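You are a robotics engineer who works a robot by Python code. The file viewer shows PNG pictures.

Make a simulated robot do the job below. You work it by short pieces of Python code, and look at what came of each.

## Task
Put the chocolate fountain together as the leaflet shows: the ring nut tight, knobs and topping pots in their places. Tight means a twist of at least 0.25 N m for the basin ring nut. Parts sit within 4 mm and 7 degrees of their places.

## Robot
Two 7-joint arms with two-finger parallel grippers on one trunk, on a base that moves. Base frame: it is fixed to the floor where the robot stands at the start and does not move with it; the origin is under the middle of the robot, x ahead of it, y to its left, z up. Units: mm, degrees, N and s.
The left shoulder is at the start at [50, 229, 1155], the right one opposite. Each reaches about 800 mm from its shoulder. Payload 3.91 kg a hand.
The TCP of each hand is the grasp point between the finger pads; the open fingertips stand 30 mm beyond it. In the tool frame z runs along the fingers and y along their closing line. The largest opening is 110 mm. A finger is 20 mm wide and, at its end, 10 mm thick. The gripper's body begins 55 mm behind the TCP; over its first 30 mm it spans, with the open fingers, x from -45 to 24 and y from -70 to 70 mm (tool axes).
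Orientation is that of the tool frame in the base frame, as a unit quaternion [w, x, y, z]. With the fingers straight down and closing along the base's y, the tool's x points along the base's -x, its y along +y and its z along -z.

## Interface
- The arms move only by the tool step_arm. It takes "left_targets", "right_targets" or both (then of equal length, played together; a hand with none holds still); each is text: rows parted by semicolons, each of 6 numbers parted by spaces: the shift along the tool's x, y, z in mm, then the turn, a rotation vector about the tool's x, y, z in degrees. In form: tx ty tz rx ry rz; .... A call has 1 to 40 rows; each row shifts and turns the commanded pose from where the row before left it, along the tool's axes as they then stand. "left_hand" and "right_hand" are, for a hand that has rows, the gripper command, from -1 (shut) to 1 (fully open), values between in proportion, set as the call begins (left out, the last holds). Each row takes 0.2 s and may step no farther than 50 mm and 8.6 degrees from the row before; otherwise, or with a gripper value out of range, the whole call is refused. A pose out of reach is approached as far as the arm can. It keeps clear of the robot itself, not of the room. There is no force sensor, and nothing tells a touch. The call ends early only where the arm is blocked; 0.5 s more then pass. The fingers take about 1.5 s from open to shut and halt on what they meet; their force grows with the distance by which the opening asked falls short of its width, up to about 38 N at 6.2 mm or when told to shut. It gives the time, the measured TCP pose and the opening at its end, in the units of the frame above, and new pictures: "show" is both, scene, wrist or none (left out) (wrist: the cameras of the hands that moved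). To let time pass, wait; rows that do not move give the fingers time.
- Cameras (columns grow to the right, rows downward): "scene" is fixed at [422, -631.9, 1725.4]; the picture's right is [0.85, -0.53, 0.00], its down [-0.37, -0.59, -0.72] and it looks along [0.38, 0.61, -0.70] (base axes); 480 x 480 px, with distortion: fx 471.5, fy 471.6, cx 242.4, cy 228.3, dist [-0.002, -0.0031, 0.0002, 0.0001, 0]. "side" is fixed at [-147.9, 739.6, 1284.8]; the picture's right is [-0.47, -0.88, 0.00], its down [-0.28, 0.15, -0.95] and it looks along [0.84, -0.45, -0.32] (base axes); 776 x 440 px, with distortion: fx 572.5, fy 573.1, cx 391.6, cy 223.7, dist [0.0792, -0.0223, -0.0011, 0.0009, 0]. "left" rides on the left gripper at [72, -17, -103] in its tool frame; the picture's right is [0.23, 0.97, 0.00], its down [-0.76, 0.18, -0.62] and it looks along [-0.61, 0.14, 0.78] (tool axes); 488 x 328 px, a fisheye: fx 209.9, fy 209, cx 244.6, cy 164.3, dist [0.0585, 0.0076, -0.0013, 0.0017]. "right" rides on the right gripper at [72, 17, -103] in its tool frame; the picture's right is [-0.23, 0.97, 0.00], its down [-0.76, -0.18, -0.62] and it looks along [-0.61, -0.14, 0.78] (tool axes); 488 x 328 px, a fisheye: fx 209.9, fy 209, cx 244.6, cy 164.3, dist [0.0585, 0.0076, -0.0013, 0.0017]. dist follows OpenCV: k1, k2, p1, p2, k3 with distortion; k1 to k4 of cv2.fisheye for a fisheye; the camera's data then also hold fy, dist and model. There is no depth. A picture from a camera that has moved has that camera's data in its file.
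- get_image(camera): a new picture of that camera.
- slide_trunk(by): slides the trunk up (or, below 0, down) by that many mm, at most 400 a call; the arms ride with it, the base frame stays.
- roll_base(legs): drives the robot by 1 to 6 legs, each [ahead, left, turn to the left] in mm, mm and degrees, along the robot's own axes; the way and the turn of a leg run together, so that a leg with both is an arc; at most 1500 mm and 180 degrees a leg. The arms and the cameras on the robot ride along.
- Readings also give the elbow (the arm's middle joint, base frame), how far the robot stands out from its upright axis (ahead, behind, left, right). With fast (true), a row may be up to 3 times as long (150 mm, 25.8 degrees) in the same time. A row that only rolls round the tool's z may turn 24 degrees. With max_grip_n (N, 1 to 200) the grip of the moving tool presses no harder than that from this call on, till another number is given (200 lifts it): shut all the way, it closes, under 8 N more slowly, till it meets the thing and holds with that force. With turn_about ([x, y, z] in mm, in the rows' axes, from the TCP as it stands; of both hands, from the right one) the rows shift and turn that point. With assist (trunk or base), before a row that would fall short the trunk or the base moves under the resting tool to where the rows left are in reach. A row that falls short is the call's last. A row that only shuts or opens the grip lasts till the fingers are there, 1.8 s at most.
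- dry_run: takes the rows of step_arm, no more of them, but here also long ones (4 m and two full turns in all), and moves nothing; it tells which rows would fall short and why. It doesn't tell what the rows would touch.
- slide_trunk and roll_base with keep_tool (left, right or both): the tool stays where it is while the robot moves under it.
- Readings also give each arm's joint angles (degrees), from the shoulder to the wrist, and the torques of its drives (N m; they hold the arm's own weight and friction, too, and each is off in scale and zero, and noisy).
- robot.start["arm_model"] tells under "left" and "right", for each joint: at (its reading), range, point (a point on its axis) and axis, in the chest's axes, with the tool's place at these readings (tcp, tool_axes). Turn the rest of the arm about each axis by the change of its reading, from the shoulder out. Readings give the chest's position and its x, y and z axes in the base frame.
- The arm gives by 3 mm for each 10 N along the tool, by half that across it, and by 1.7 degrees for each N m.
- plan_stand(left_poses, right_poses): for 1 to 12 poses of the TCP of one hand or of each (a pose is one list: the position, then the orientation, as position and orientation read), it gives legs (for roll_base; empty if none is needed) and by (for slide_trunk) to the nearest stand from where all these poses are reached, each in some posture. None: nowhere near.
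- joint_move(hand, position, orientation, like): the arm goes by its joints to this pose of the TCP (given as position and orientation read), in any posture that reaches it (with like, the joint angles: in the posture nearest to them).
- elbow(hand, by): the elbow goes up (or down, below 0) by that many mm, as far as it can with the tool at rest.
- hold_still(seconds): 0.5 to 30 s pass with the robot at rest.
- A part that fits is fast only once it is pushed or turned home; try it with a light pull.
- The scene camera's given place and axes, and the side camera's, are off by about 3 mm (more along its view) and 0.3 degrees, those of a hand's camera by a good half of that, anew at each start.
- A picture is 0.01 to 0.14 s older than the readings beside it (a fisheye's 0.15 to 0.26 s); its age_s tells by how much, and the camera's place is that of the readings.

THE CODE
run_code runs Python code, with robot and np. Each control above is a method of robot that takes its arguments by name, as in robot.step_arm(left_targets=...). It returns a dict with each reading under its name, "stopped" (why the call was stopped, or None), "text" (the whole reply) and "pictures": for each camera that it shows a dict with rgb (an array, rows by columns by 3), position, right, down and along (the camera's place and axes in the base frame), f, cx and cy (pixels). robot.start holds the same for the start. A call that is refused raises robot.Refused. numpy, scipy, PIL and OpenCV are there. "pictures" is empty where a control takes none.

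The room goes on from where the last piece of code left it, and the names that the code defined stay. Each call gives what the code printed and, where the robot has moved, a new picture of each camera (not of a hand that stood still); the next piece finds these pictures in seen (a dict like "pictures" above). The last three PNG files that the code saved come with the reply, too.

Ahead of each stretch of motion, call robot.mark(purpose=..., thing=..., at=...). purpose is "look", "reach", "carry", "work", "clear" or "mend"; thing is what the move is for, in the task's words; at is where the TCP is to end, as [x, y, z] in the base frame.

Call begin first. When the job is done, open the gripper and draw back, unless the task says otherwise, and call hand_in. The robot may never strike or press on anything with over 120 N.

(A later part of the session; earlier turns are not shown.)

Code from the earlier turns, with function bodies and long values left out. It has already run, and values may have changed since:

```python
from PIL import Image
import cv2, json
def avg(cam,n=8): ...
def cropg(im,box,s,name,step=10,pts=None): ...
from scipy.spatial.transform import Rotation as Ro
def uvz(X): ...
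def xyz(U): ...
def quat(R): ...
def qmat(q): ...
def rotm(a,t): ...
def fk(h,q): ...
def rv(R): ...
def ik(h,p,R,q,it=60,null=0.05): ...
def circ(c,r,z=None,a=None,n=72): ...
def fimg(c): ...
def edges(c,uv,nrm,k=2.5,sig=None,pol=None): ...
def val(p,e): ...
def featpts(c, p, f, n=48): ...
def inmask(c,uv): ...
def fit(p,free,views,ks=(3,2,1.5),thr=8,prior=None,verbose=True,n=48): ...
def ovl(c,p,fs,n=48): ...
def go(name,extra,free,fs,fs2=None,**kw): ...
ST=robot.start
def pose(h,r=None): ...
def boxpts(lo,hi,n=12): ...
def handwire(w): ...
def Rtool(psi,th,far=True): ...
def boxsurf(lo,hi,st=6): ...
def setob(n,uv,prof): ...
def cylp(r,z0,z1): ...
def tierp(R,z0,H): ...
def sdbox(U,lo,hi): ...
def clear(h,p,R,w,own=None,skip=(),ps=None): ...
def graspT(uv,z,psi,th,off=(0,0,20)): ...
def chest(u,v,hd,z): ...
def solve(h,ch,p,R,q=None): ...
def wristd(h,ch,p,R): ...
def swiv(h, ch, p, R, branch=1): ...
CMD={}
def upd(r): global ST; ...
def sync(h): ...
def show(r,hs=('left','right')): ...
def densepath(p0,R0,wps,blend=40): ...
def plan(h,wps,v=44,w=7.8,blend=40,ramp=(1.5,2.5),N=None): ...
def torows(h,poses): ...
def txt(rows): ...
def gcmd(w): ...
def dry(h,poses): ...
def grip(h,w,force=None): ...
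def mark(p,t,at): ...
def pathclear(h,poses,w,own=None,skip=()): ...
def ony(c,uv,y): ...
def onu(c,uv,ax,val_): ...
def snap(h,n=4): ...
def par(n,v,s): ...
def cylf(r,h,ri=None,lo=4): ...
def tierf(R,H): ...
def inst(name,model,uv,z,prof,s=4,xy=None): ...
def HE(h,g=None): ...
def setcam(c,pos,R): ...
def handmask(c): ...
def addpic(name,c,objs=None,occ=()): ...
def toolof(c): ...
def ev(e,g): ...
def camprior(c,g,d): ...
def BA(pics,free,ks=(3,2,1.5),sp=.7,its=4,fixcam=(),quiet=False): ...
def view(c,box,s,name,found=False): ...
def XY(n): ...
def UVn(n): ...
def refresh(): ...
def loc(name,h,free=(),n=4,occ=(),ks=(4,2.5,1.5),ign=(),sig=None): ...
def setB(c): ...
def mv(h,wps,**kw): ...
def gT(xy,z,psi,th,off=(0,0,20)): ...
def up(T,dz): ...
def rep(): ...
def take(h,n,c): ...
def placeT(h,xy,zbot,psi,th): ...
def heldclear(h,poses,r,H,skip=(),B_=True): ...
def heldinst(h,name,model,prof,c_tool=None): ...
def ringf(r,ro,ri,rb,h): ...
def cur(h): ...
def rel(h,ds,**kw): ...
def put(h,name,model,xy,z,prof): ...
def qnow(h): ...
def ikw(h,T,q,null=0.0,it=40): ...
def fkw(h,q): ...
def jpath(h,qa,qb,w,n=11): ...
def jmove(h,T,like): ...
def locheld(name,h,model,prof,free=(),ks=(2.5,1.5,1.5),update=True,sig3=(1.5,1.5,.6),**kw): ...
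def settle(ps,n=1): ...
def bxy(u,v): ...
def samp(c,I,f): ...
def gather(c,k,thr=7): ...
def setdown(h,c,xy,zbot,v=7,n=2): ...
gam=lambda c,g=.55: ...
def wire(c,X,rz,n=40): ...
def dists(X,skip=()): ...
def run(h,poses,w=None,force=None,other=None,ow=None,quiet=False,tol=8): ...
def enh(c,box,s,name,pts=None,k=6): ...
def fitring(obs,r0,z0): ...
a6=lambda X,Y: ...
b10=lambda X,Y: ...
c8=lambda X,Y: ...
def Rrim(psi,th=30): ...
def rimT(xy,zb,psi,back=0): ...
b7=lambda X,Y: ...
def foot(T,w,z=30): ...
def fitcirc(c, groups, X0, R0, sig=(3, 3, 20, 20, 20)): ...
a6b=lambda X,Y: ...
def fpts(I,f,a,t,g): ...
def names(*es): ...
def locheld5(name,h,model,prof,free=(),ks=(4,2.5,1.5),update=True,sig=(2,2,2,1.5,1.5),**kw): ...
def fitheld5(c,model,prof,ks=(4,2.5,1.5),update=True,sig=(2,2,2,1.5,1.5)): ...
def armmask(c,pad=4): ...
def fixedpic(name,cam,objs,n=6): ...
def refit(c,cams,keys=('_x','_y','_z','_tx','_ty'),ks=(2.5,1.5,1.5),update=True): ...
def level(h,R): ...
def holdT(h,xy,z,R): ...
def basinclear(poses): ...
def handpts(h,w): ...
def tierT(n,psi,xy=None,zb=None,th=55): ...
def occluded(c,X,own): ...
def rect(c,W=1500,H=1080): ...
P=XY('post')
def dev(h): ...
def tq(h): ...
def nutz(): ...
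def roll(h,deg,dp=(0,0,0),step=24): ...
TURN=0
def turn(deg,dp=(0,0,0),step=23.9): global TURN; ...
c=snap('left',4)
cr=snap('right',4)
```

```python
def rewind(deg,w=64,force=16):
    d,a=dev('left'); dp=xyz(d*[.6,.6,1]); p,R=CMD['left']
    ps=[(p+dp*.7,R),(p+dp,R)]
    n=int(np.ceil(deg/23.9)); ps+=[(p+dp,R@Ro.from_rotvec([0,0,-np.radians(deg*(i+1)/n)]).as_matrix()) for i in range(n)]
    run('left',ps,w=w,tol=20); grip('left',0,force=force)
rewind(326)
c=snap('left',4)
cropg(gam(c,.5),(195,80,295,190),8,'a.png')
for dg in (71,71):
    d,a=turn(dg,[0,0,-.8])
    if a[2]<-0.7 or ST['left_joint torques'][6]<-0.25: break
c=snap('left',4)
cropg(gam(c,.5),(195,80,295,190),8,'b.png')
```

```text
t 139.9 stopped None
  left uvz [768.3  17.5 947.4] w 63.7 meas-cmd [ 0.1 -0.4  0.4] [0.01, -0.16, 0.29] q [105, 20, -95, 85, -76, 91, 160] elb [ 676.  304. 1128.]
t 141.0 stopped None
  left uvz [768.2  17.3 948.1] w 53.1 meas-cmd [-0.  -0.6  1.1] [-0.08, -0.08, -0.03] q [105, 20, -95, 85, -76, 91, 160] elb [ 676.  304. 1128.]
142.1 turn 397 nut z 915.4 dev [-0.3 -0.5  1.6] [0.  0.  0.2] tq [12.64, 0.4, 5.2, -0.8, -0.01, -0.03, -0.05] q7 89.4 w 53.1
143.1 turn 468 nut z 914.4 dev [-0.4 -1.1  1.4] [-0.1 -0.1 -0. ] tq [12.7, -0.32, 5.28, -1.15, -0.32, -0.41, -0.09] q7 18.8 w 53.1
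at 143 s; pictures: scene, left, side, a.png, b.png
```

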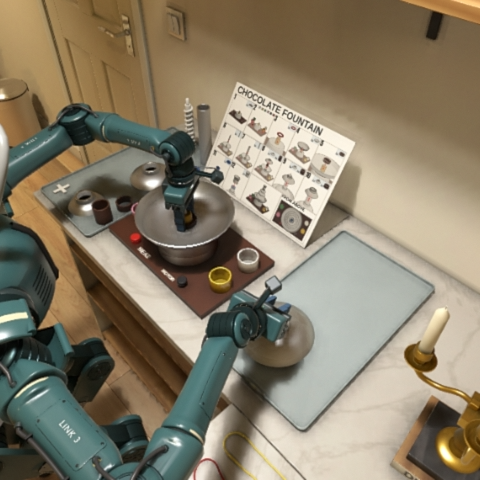

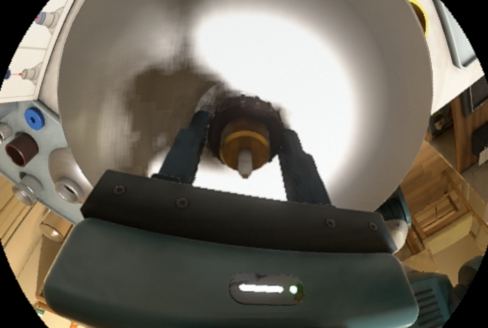

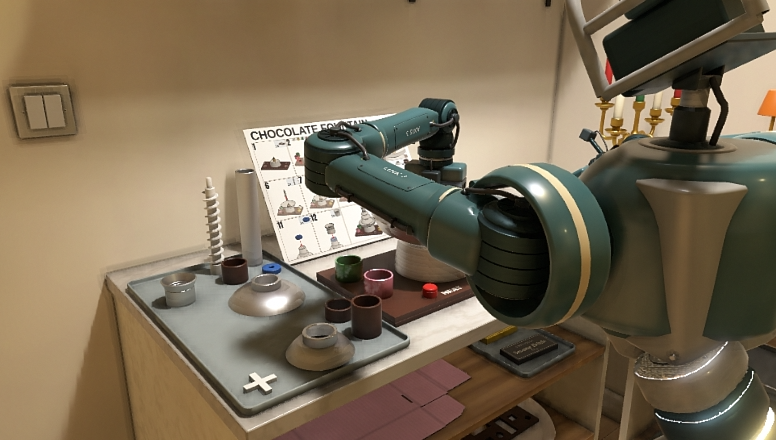

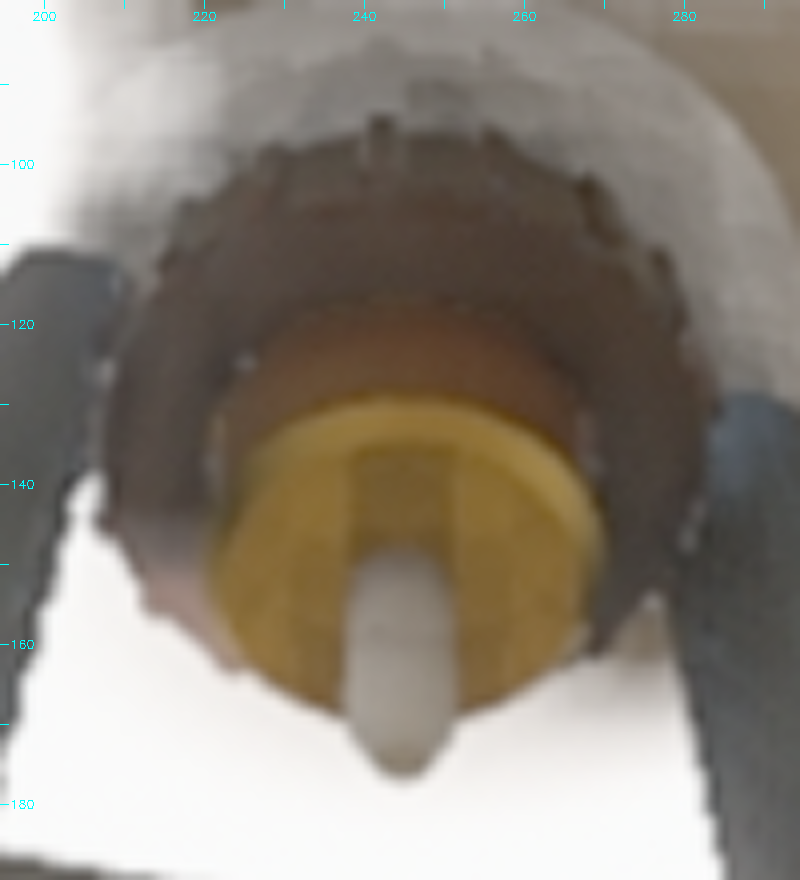

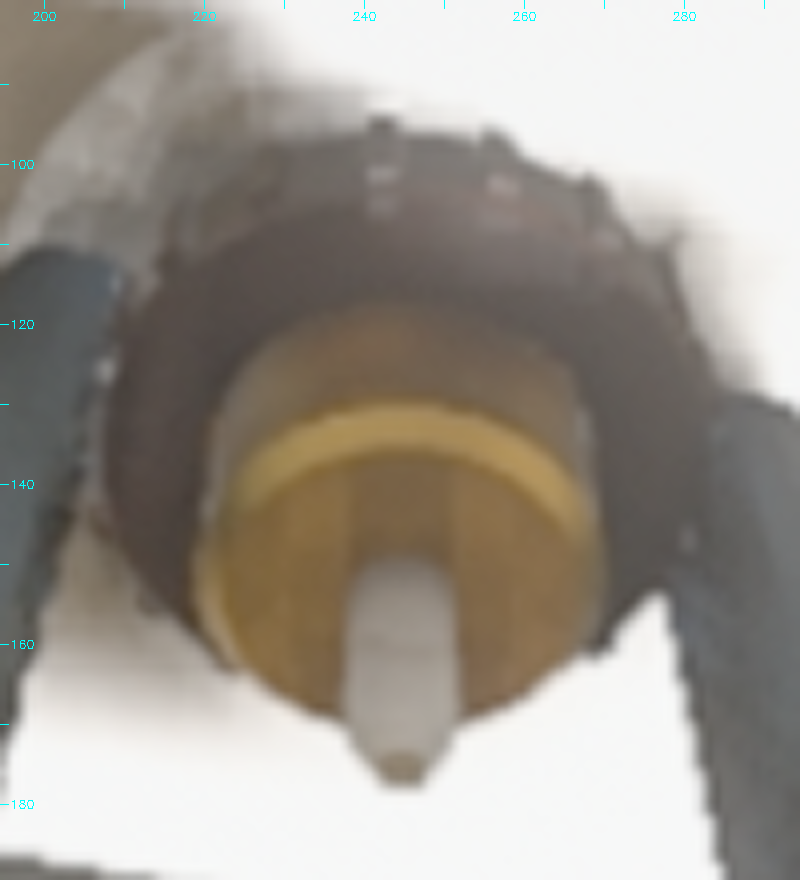

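```python
for dg in (92,92):
    d,a=turn(dg,[0,0,-.7])
    if a[2]<-0.7 or ST['left_joint torques'][6]<-0.25: break
c=snap('left',4)
cropg(gam(c,.5),(195,80,295,190),8,'a.png')
cr=snap('right',4); cropg(cr['rgb'],(0,80,70,180),9,'b.png')
```

```text
144.4 turn 560 nut z 913.9 dev [-0.2 -1.2  1.6] [-0.2 -0.2 -0. ] tq [12.94, -0.12, 5.23, -0.84, -0.35, -0.43, -0.08] q7 -72.7 w 53.1
145.7 turn 652 nut z 911.6 dev [ 0.9 -0.7  0. ] [-0.1 -0.1  0.2] tq [11.95, -0.41, 4.62, -0.67, -0.37, -0.33, -0.07] q7 -164.9 w 53.1
at 146 s; pictures: scene, left, side, a.png, b.png
```

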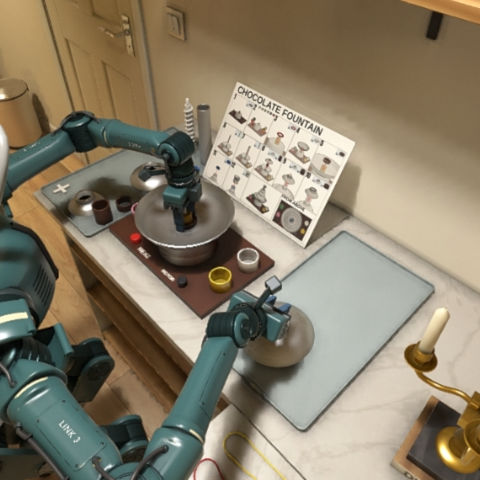

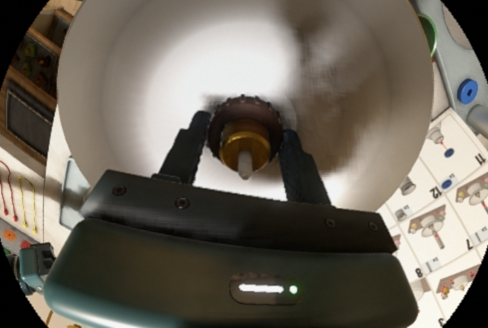

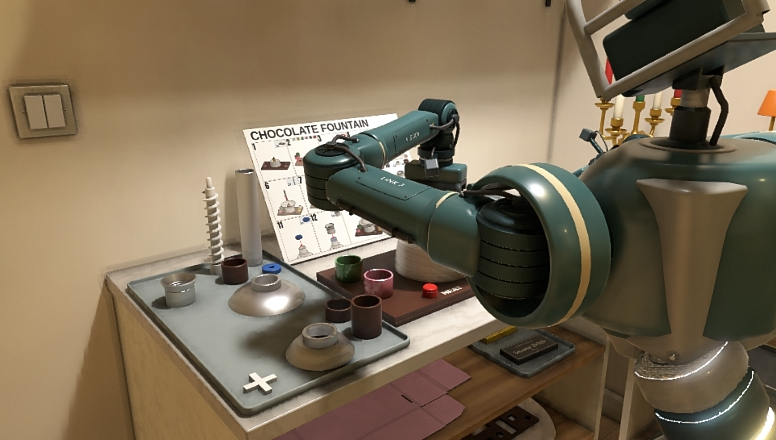

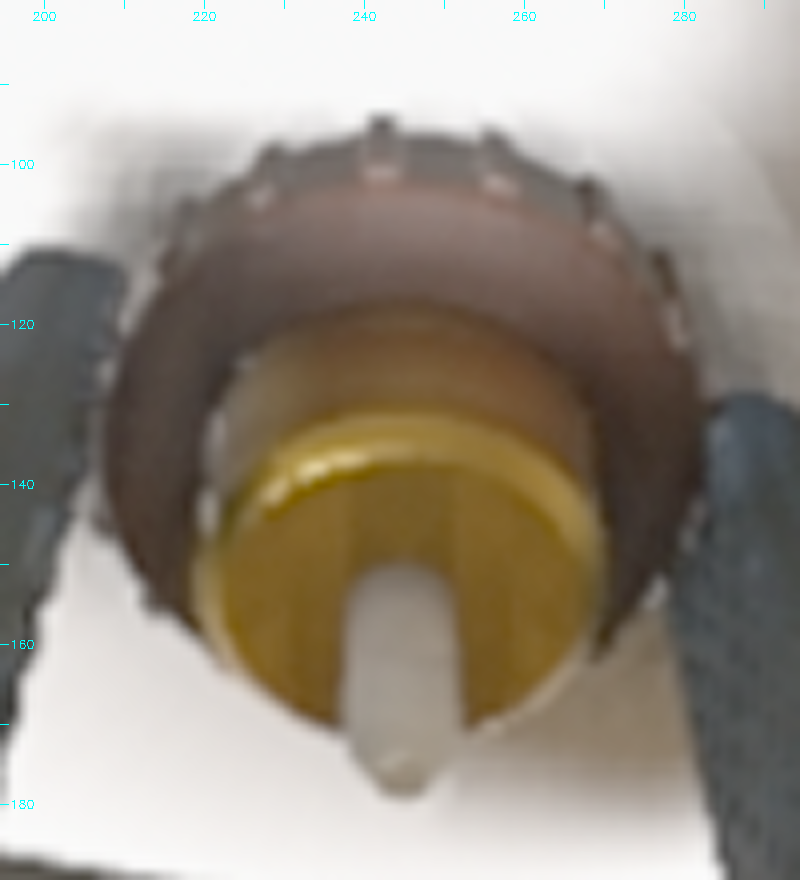

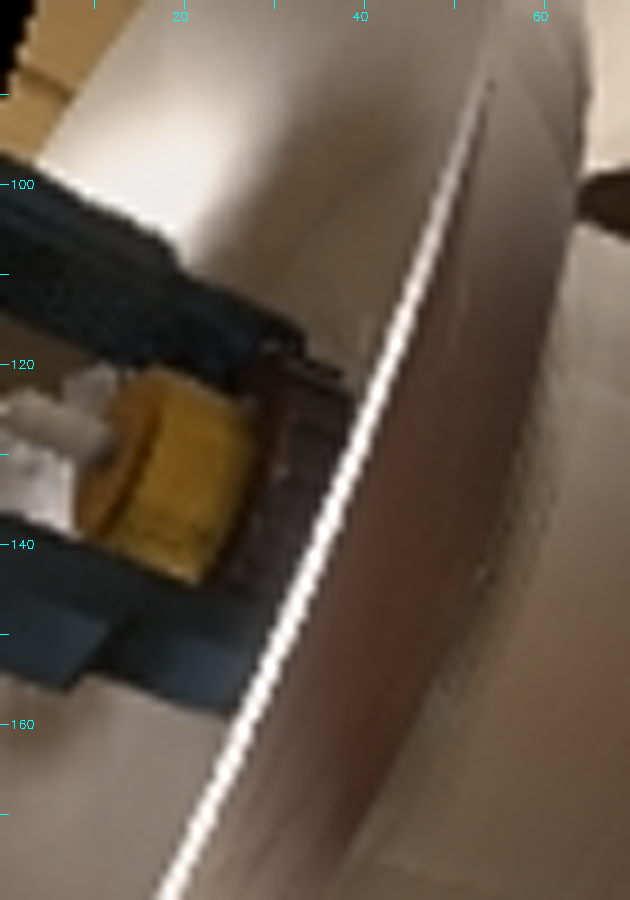

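```python
rewind(326,force=16)
c=snap('left',4)
cropg(gam(c,.5),(195,80,295,190),8,'a.png')
S3=0
for dg in (71,71,47,47,47,43):
    d,a=turn(dg,[0,0,-dg/360*2.5]); S3+=dg
    if a[2]<-0.7 or ST['left_joint torques'][6]<-0.2: break
c=snap('left',4)
cropg(gam(c,.5),(195,80,295,190),8,'b.png')
```

```text
t 149.5 stopped None
  left uvz [770.1  17.1 943.9] w 64.0 meas-cmd [ 1.3 -0.1 -0.1] [0.01, -0.16, 0.21] q [103, 20, -95, 85, -78, 91, 160] elb [ 678.  304. 1124.]
t 150.7 stopped None
  left uvz [768.3  16.8 944. ] w 52.1 meas-cmd [-0.4 -0.8  0. ] [0.0, 0.0, 0.21] q [103, 20, -95, 85, -78, 91, 160] elb [ 680.  305. 1124.]
151.7 turn 723 nut z 910.6 dev [-0.8 -0.2 -0.5] [ 0.   0.  -0.2] tq [14.53, 1.03, 6.29, -2.05, -0.97, -0.75, -0.06] q7 89.9 w 52.1
152.8 turn 794 nut z 910.8 dev [-0.2 -0.9  0.2] [ 0.1 -0.1 -0.1] tq [14.46, 0.26, 6.39, -0.99, -0.6, -0.91, -0.07] q7 19.2 w 52.1
153.5 turn 841 nut z 910.5 dev [ 0.3 -0.8  0.2] [-0.  -0.2 -0.5] tq [14.3, -1.53, 5.99, -0.42, -0.05, -0.62, -0.05] q7 -27.3 w 52.1
154.5 turn 888 nut z 909.9 dev [ 0.5  0.2 -0.1] [ 0.  -0.1 -0.3] tq [13.2, -1.31, 5.44, -0.19, -0.05, -0.61, -0.09] q7 -74.4 w 52.1
155.4 turn 935 nut z 909.7 dev [ 0.5 -0.3  0.1] [-0.  -0.1 -0.5] tq [13.23, -0.39, 5.55, -0.88, -0.13, -0.52, -0.07] q7 -121.3 w 52.1
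156.2 turn 978 nut z 910.6 dev [-0.6  0.5  1.3] [ 0.1 -0.1 -0.4] tq [13.19, -0.11, 5.49, -0.81, -0.4, -0.37, -0.06] q7 -164.4 w 52.1
at 156 s; pictures: scene, left, side, a.png, b.png
```

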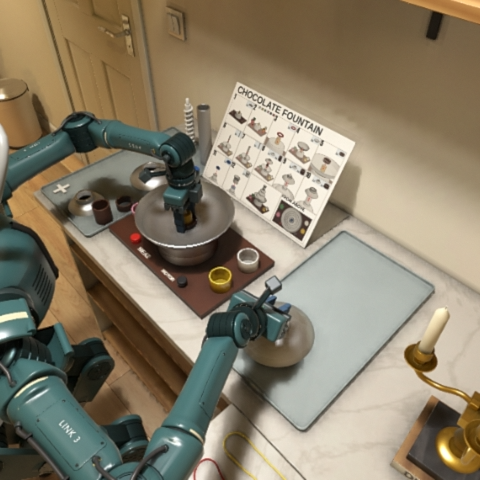

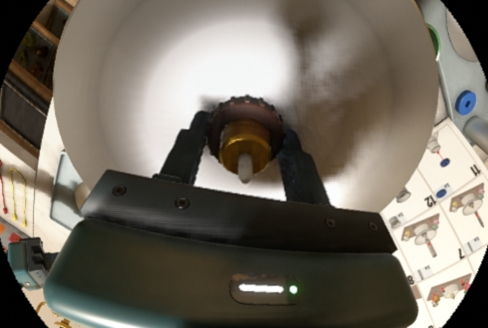

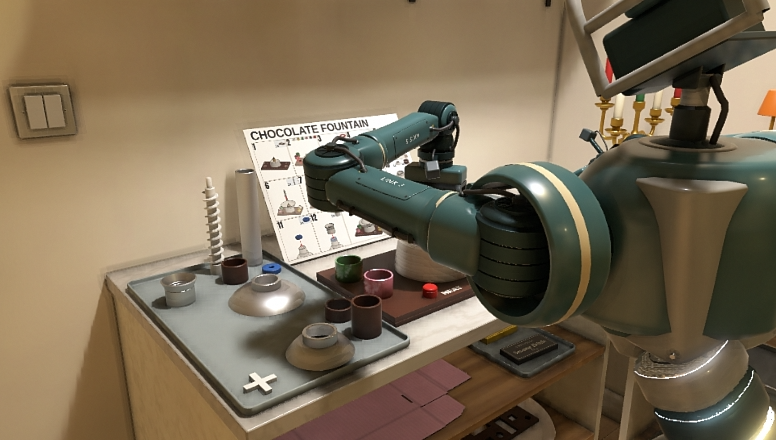

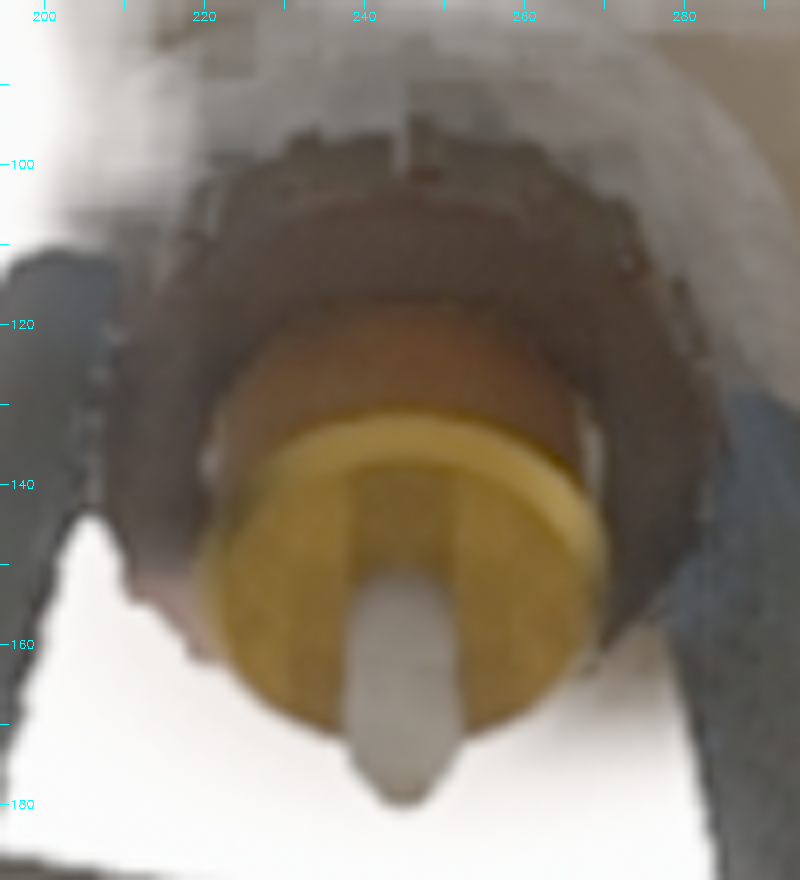

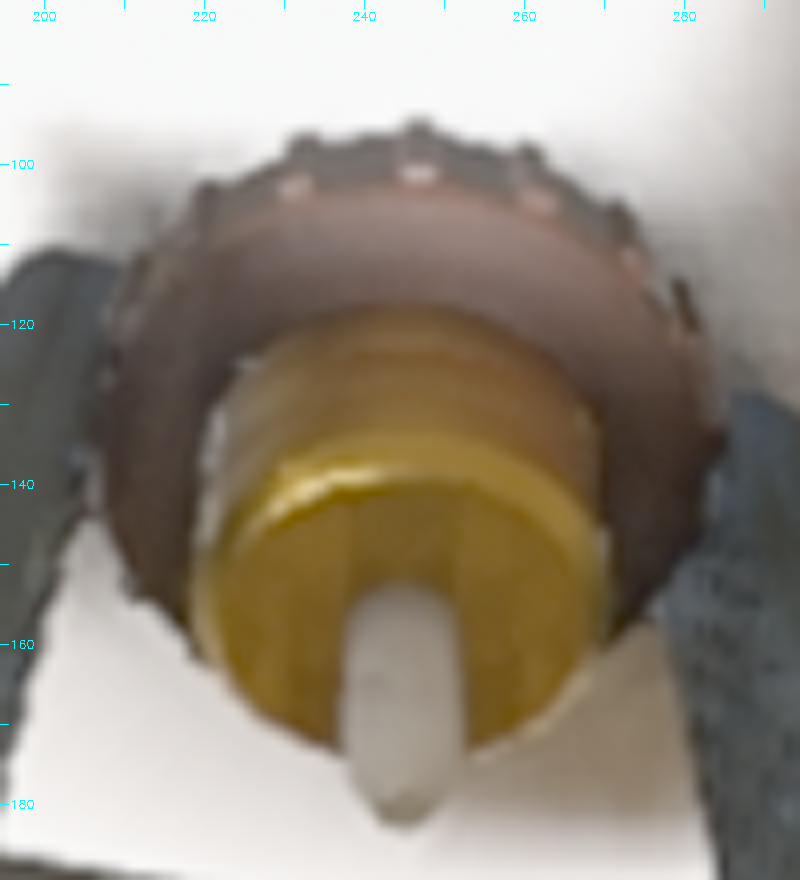

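```python
rewind(326,force=16)
c=snap('left',4)
cropg(gam(c,.5),(195,80,295,190),8,'a.png')
S3=0
for dg in (47,47,47,47,47,47,44):
    d,a=turn(dg,[0,0,-dg/360*2.5]); S3+=dg
    if a[2]<-0.8 or ST['left_joint torques'][6]<-0.18: break
c=snap('left',4)
cropg(gam(c,.5),(195,80,295,190),8,'b.png')
```

```text
t 160.1 stopped None
  left uvz [768.3  18.  943.1] w 64.1 meas-cmd [-0.2  0.2  0.1] [0.09, -0.24, 0.38] q [103, 20, -95, 85, -78, 91, 161] elb [ 683.  302. 1124.]
t 161.0 stopped None
  left uvz [767.9  18.  943.2] w 53.3 meas-cmd [-0.6  0.1  0.2] [-0.08, 0.08, 0.13] q [103, 20, -94, 85, -78, 91, 160] elb [ 679.  301. 1125.]
161.8 turn 1025 nut z 910.2 dev [-0.5 -0.6 -0.1] [ 0.1 -0.3  0. ] tq [14.52, 1.1, 5.9, -1.91, -0.72, -0.23, -0.08] q7 113.5 w 52.7
162.6 turn 1072 nut z 910.0 dev [-0.6 -0.2  0.1] [ 0.1 -0.2 -0.8] tq [14.3, 0.01, 6.12, -0.92, -0.52, -0.47, -0.29] q7 67.5 w 52.7
at 163 s; pictures: scene, left, side, a.png, b.png
```

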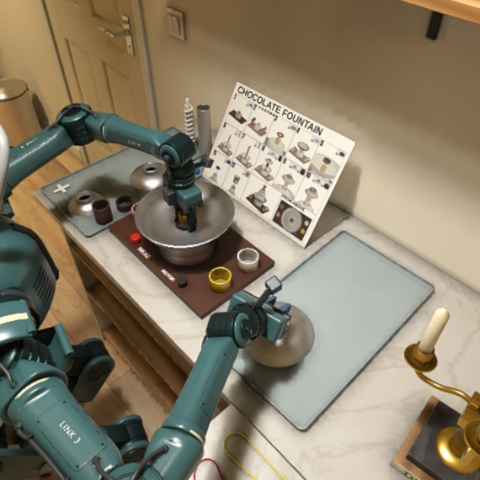

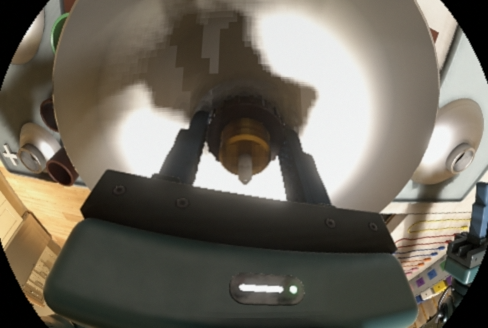

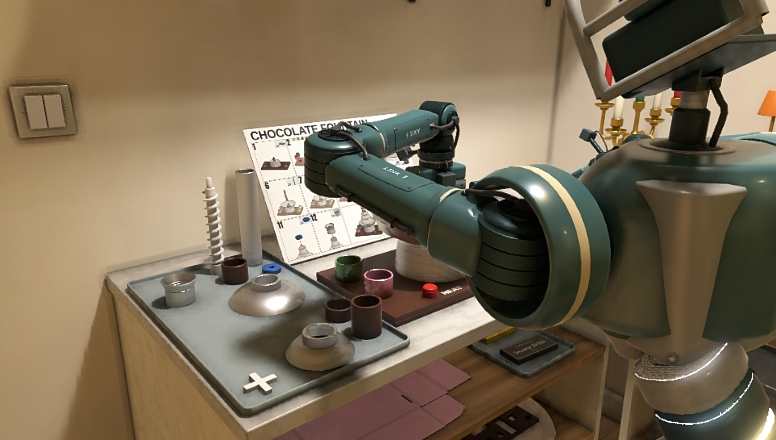

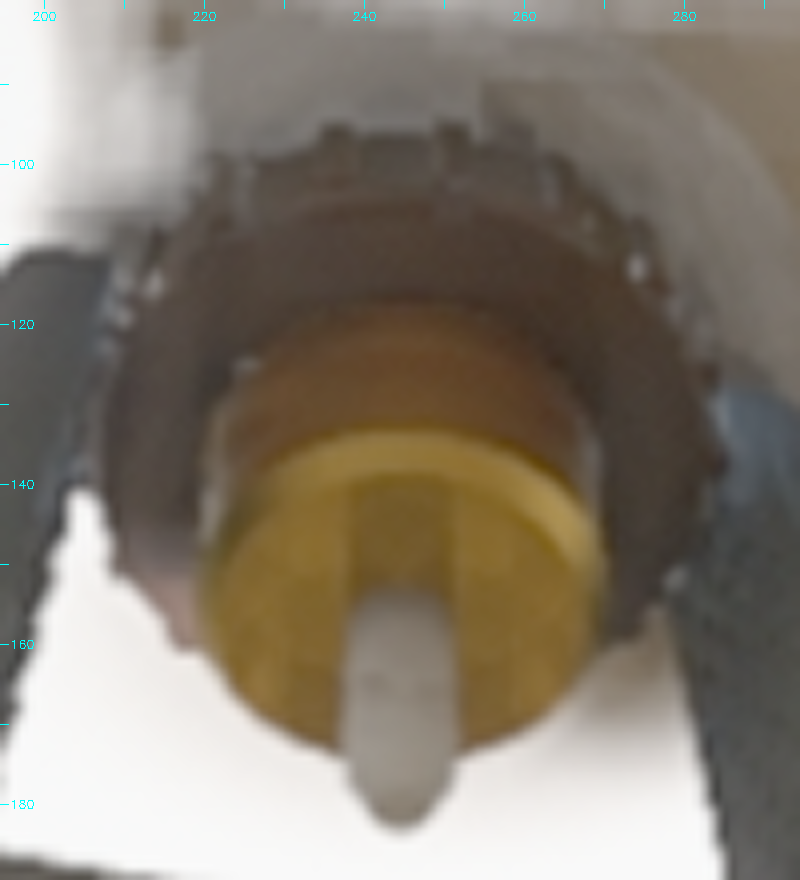

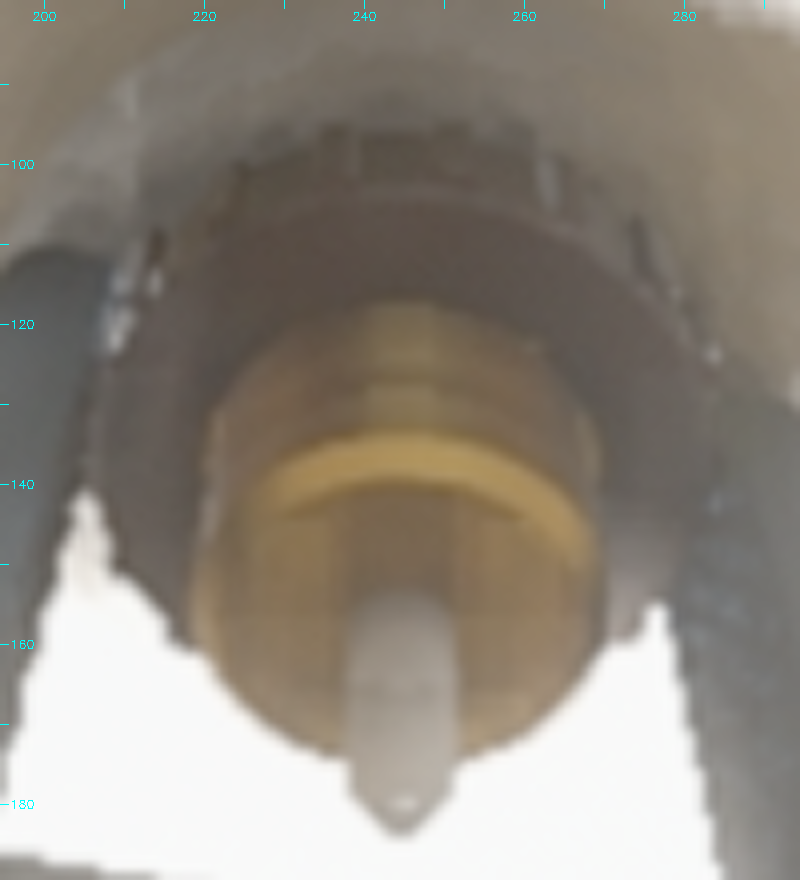

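```python
def t7(n=5):
    v=[]
    for i in range(n):
        r=robot.get_image(camera='scene'); v.append(r.get('left_joint torques',[np.nan]*7)[6])
    return v
d,a=turn(14,[0,0,-.1])
print(t7())
c=snap('left',4)
cropg(gam(c,.5),(195,80,295,190),8,'b.png')
```

```text
163.2 turn 1086 nut z 910.0 dev [-0.7 -0.   0.2] [ 0.1 -0.1 -0.9] tq [14.72, 0.1, 5.99, -0.58, -0.37, -0.49, -0.42] q7 53.8 w 52.9
[nan, nan, nan, nan, nan]
at 163 s; pictures: scene, left, side, b.png
```

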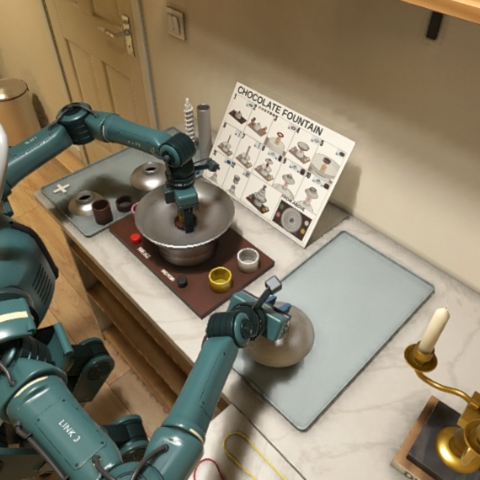

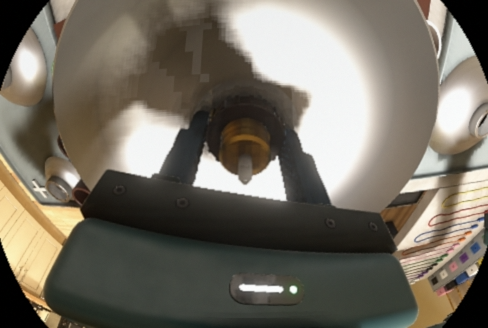

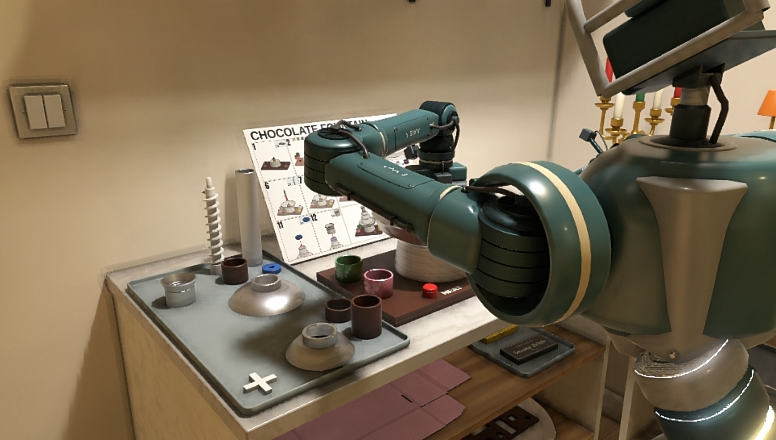

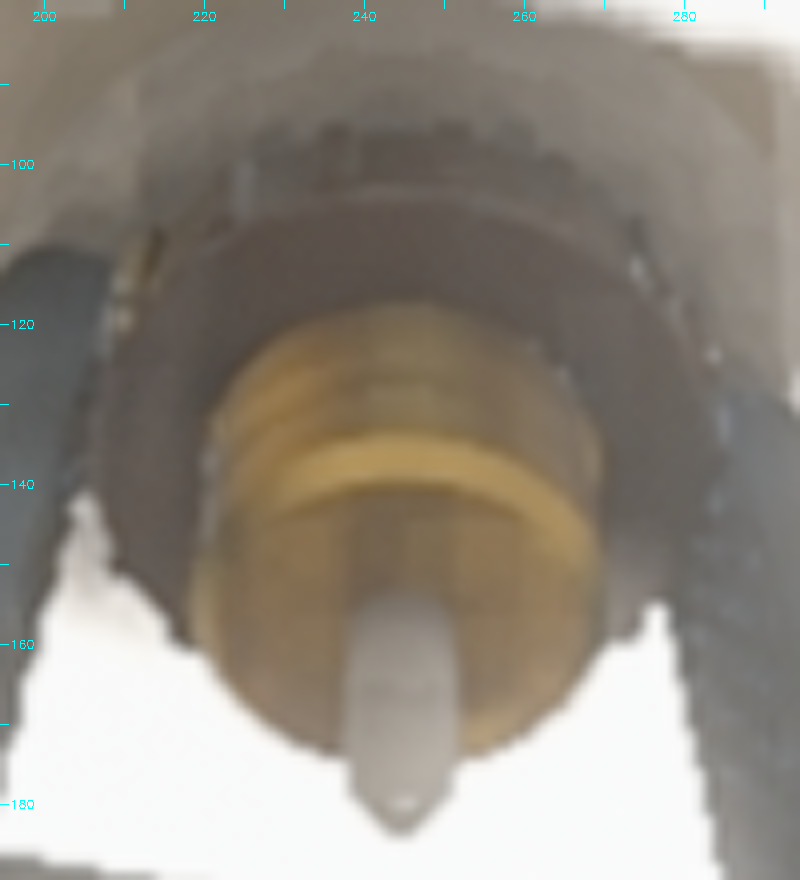

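```python
s0=avg('scene',4)
d,a=turn(13,[0,0,-.1])
c=snap('left',4)
cropg(gam(c,.5),(195,80,295,190),8,'b.png')
s1=avg('scene',4)
Image.fromarray(np.concatenate([cv2.resize(s['rgb'][170:330,100:290],None,fx=3.5,fy=3.5,interpolation=cv2.INTER_CUBIC) for s in (s0,s1)],1)).save('a.png')
```

```text
163.7 turn 1099 nut z 909.5 dev [ 0.5 -0.1 -0.2] [ 0.1 -0.1 -1. ] tq [14.03, -0.61, 6.14, -0.74, -0.18, -0.2, -0.45] q7 40.8 w 53.1
at 164 s; pictures: scene, left, side, b.png, a.png
```

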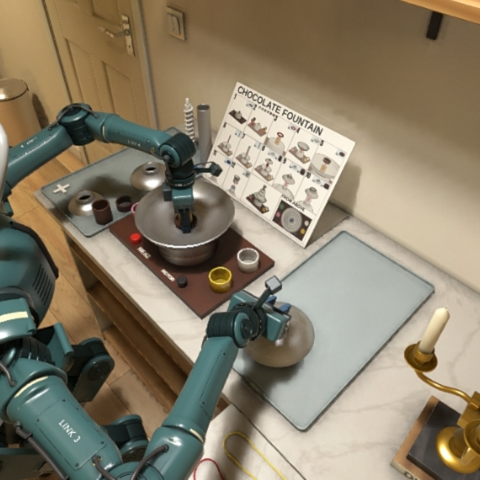

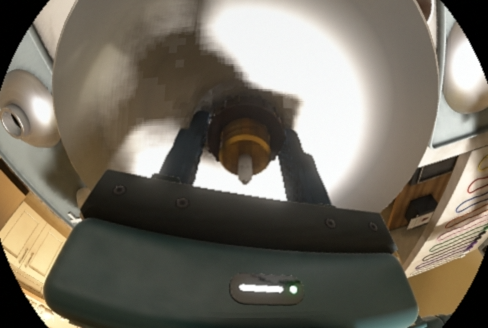

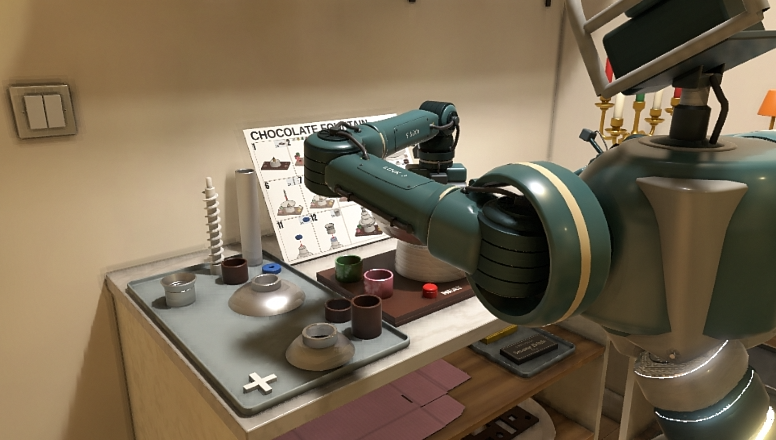

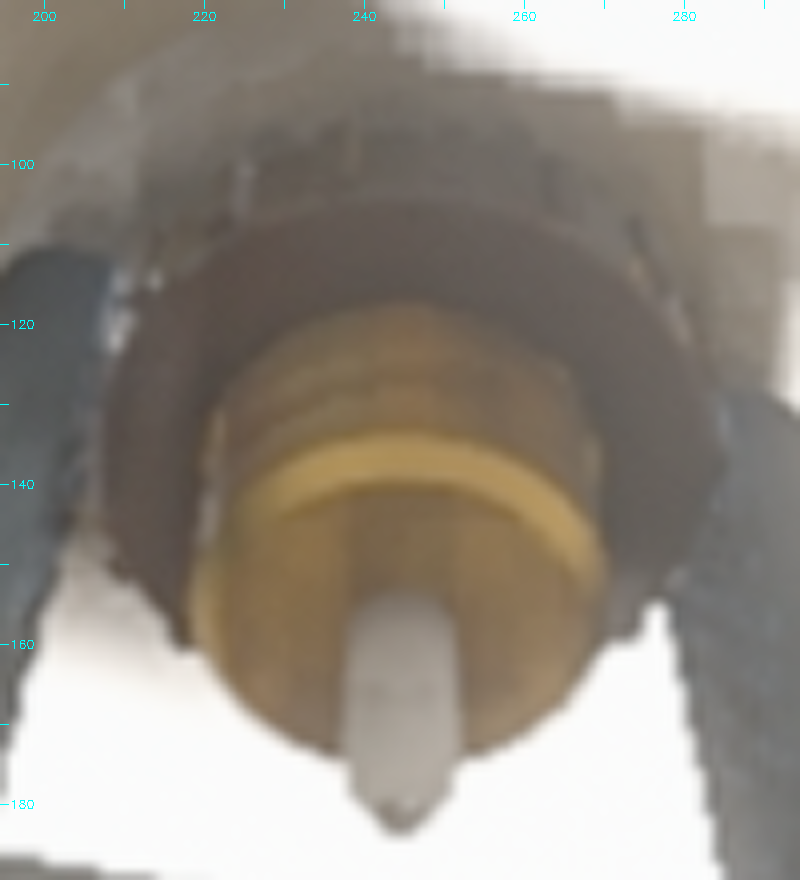

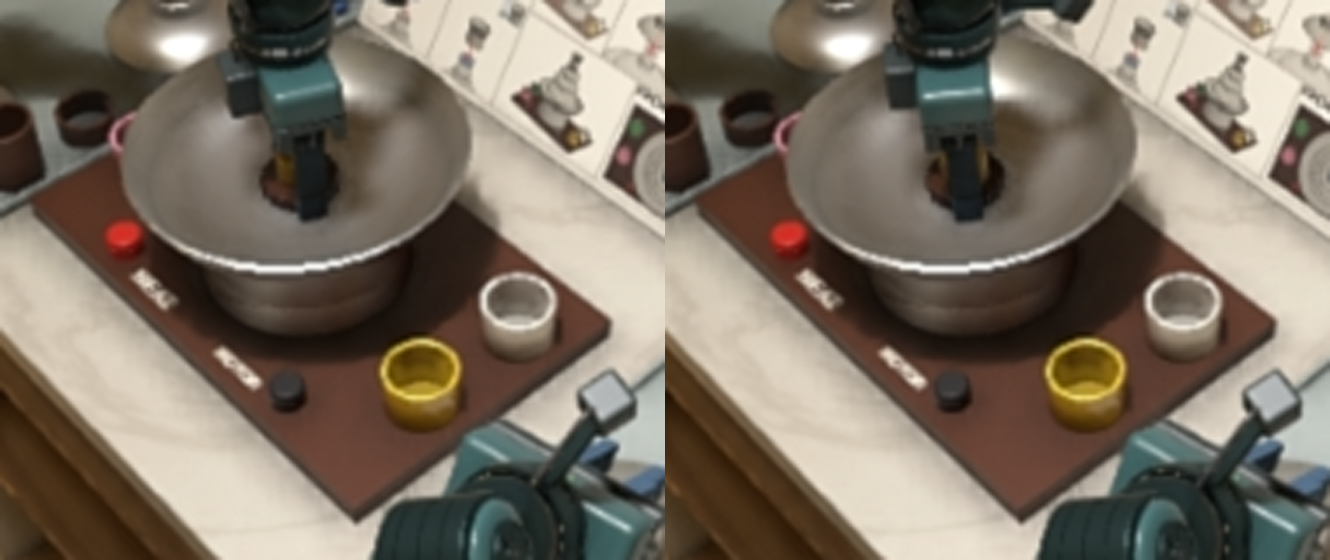

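```python
d,a=turn(16,[0,0,-.1])
c=snap('left',4)
cropg(gam(c,.5),(195,80,295,190),8,'b.png')
s1=avg('scene',4)
Image.fromarray(np.concatenate([cv2.resize(s['rgb'][170:330,100:290],None,fx=3.5,fy=3.5,interpolation=cv2.INTER_CUBIC) for s in (s0,s1)],1)).save('a.png')
```

```text
164.2 turn 1115 nut z 908.9 dev [ 1.2 -1.7 -0.7] [ 0.1 -0.  -0.8] tq [13.93, -0.02, 5.79, -0.39, -0.14, 0.21, -0.39] q7 24.8 w 53.1
at 164 s; pictures: scene, left, side, b.png, a.png
```

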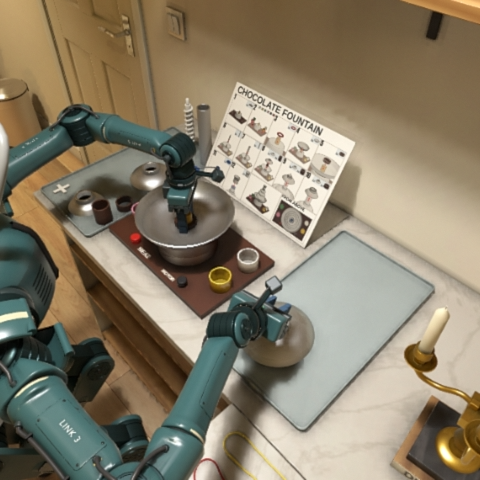

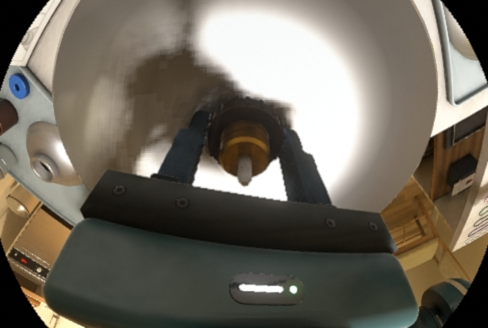

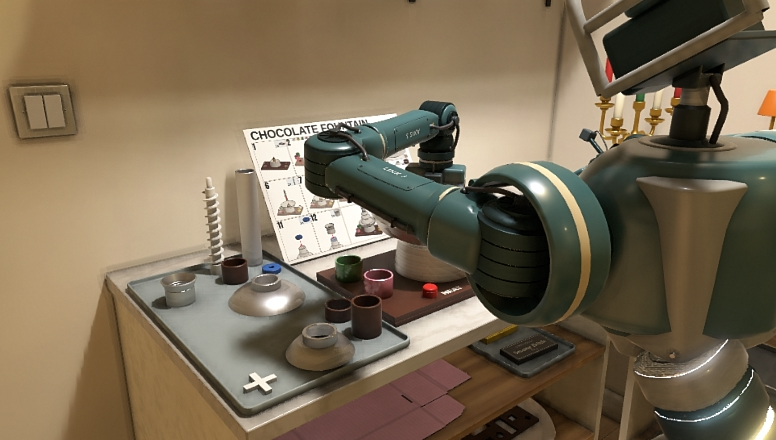

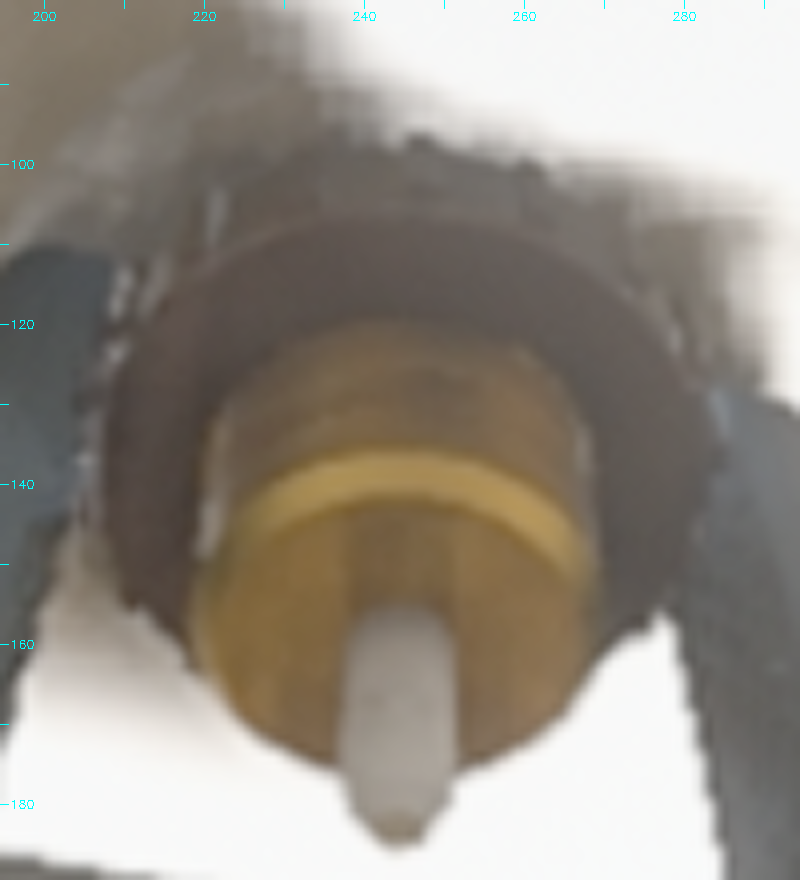

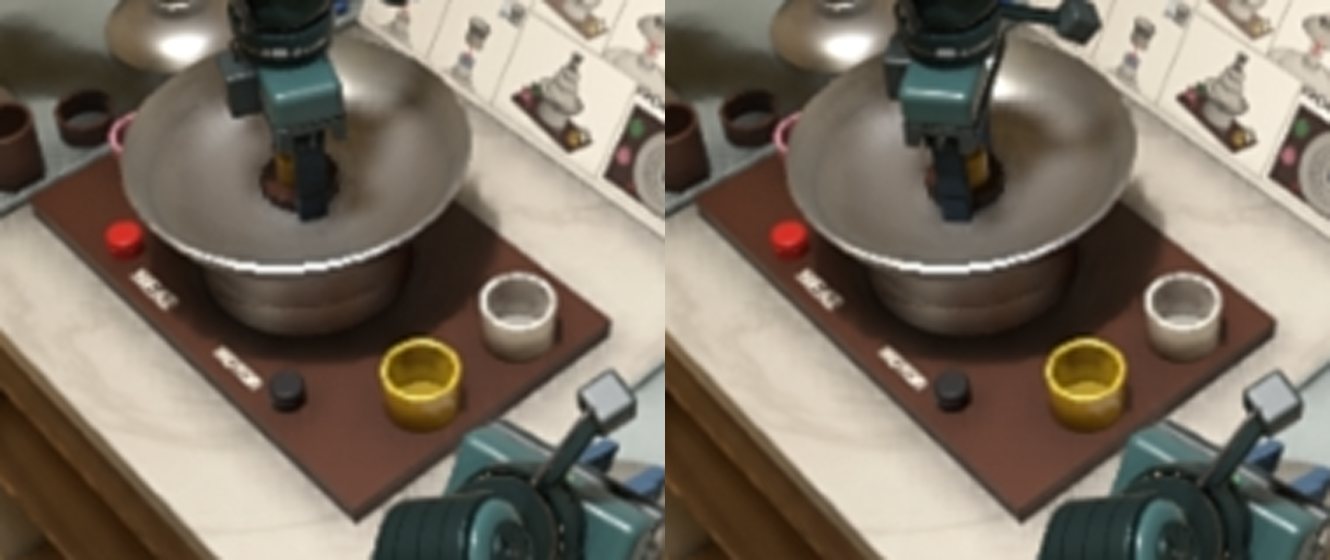

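```python
ps=[CMD['left']]+roll('left',12,xyz([.5,-.8,-.1]))
r=run('left',ps,w=0,force=27,tol=20,quiet=True); TURN+=12
print(r['time_s'],dev('left'),ST['left_joint torques'],ST['left_grip_width'],ST['left_joint angles'])
c=snap('left',4)
cropg(gam(c,.5),(195,80,295,190),8,'b.png')
s1=avg('scene',4)
Image.fromarray(np.concatenate([cv2.resize(s['rgb'][170:330,100:290],None,fx=3.5,fy=3.5,interpolation=cv2.INTER_CUBIC) for s in (s0,s1)],1)).save('a.png')
```

```text
164.9 (array([ 0.5, -1.2, -0.7]), array([ 0.1, -0.1, -1.5])) [14.5, 0.29, 5.85, 0.15, 0.05, 0.18, -0.62] 52.1 [97.7, 20.2, -87.5, 85.4, -83.3, 95.8, 13.5]
at 165 s; pictures: scene, left, side, b.png, a.png
```

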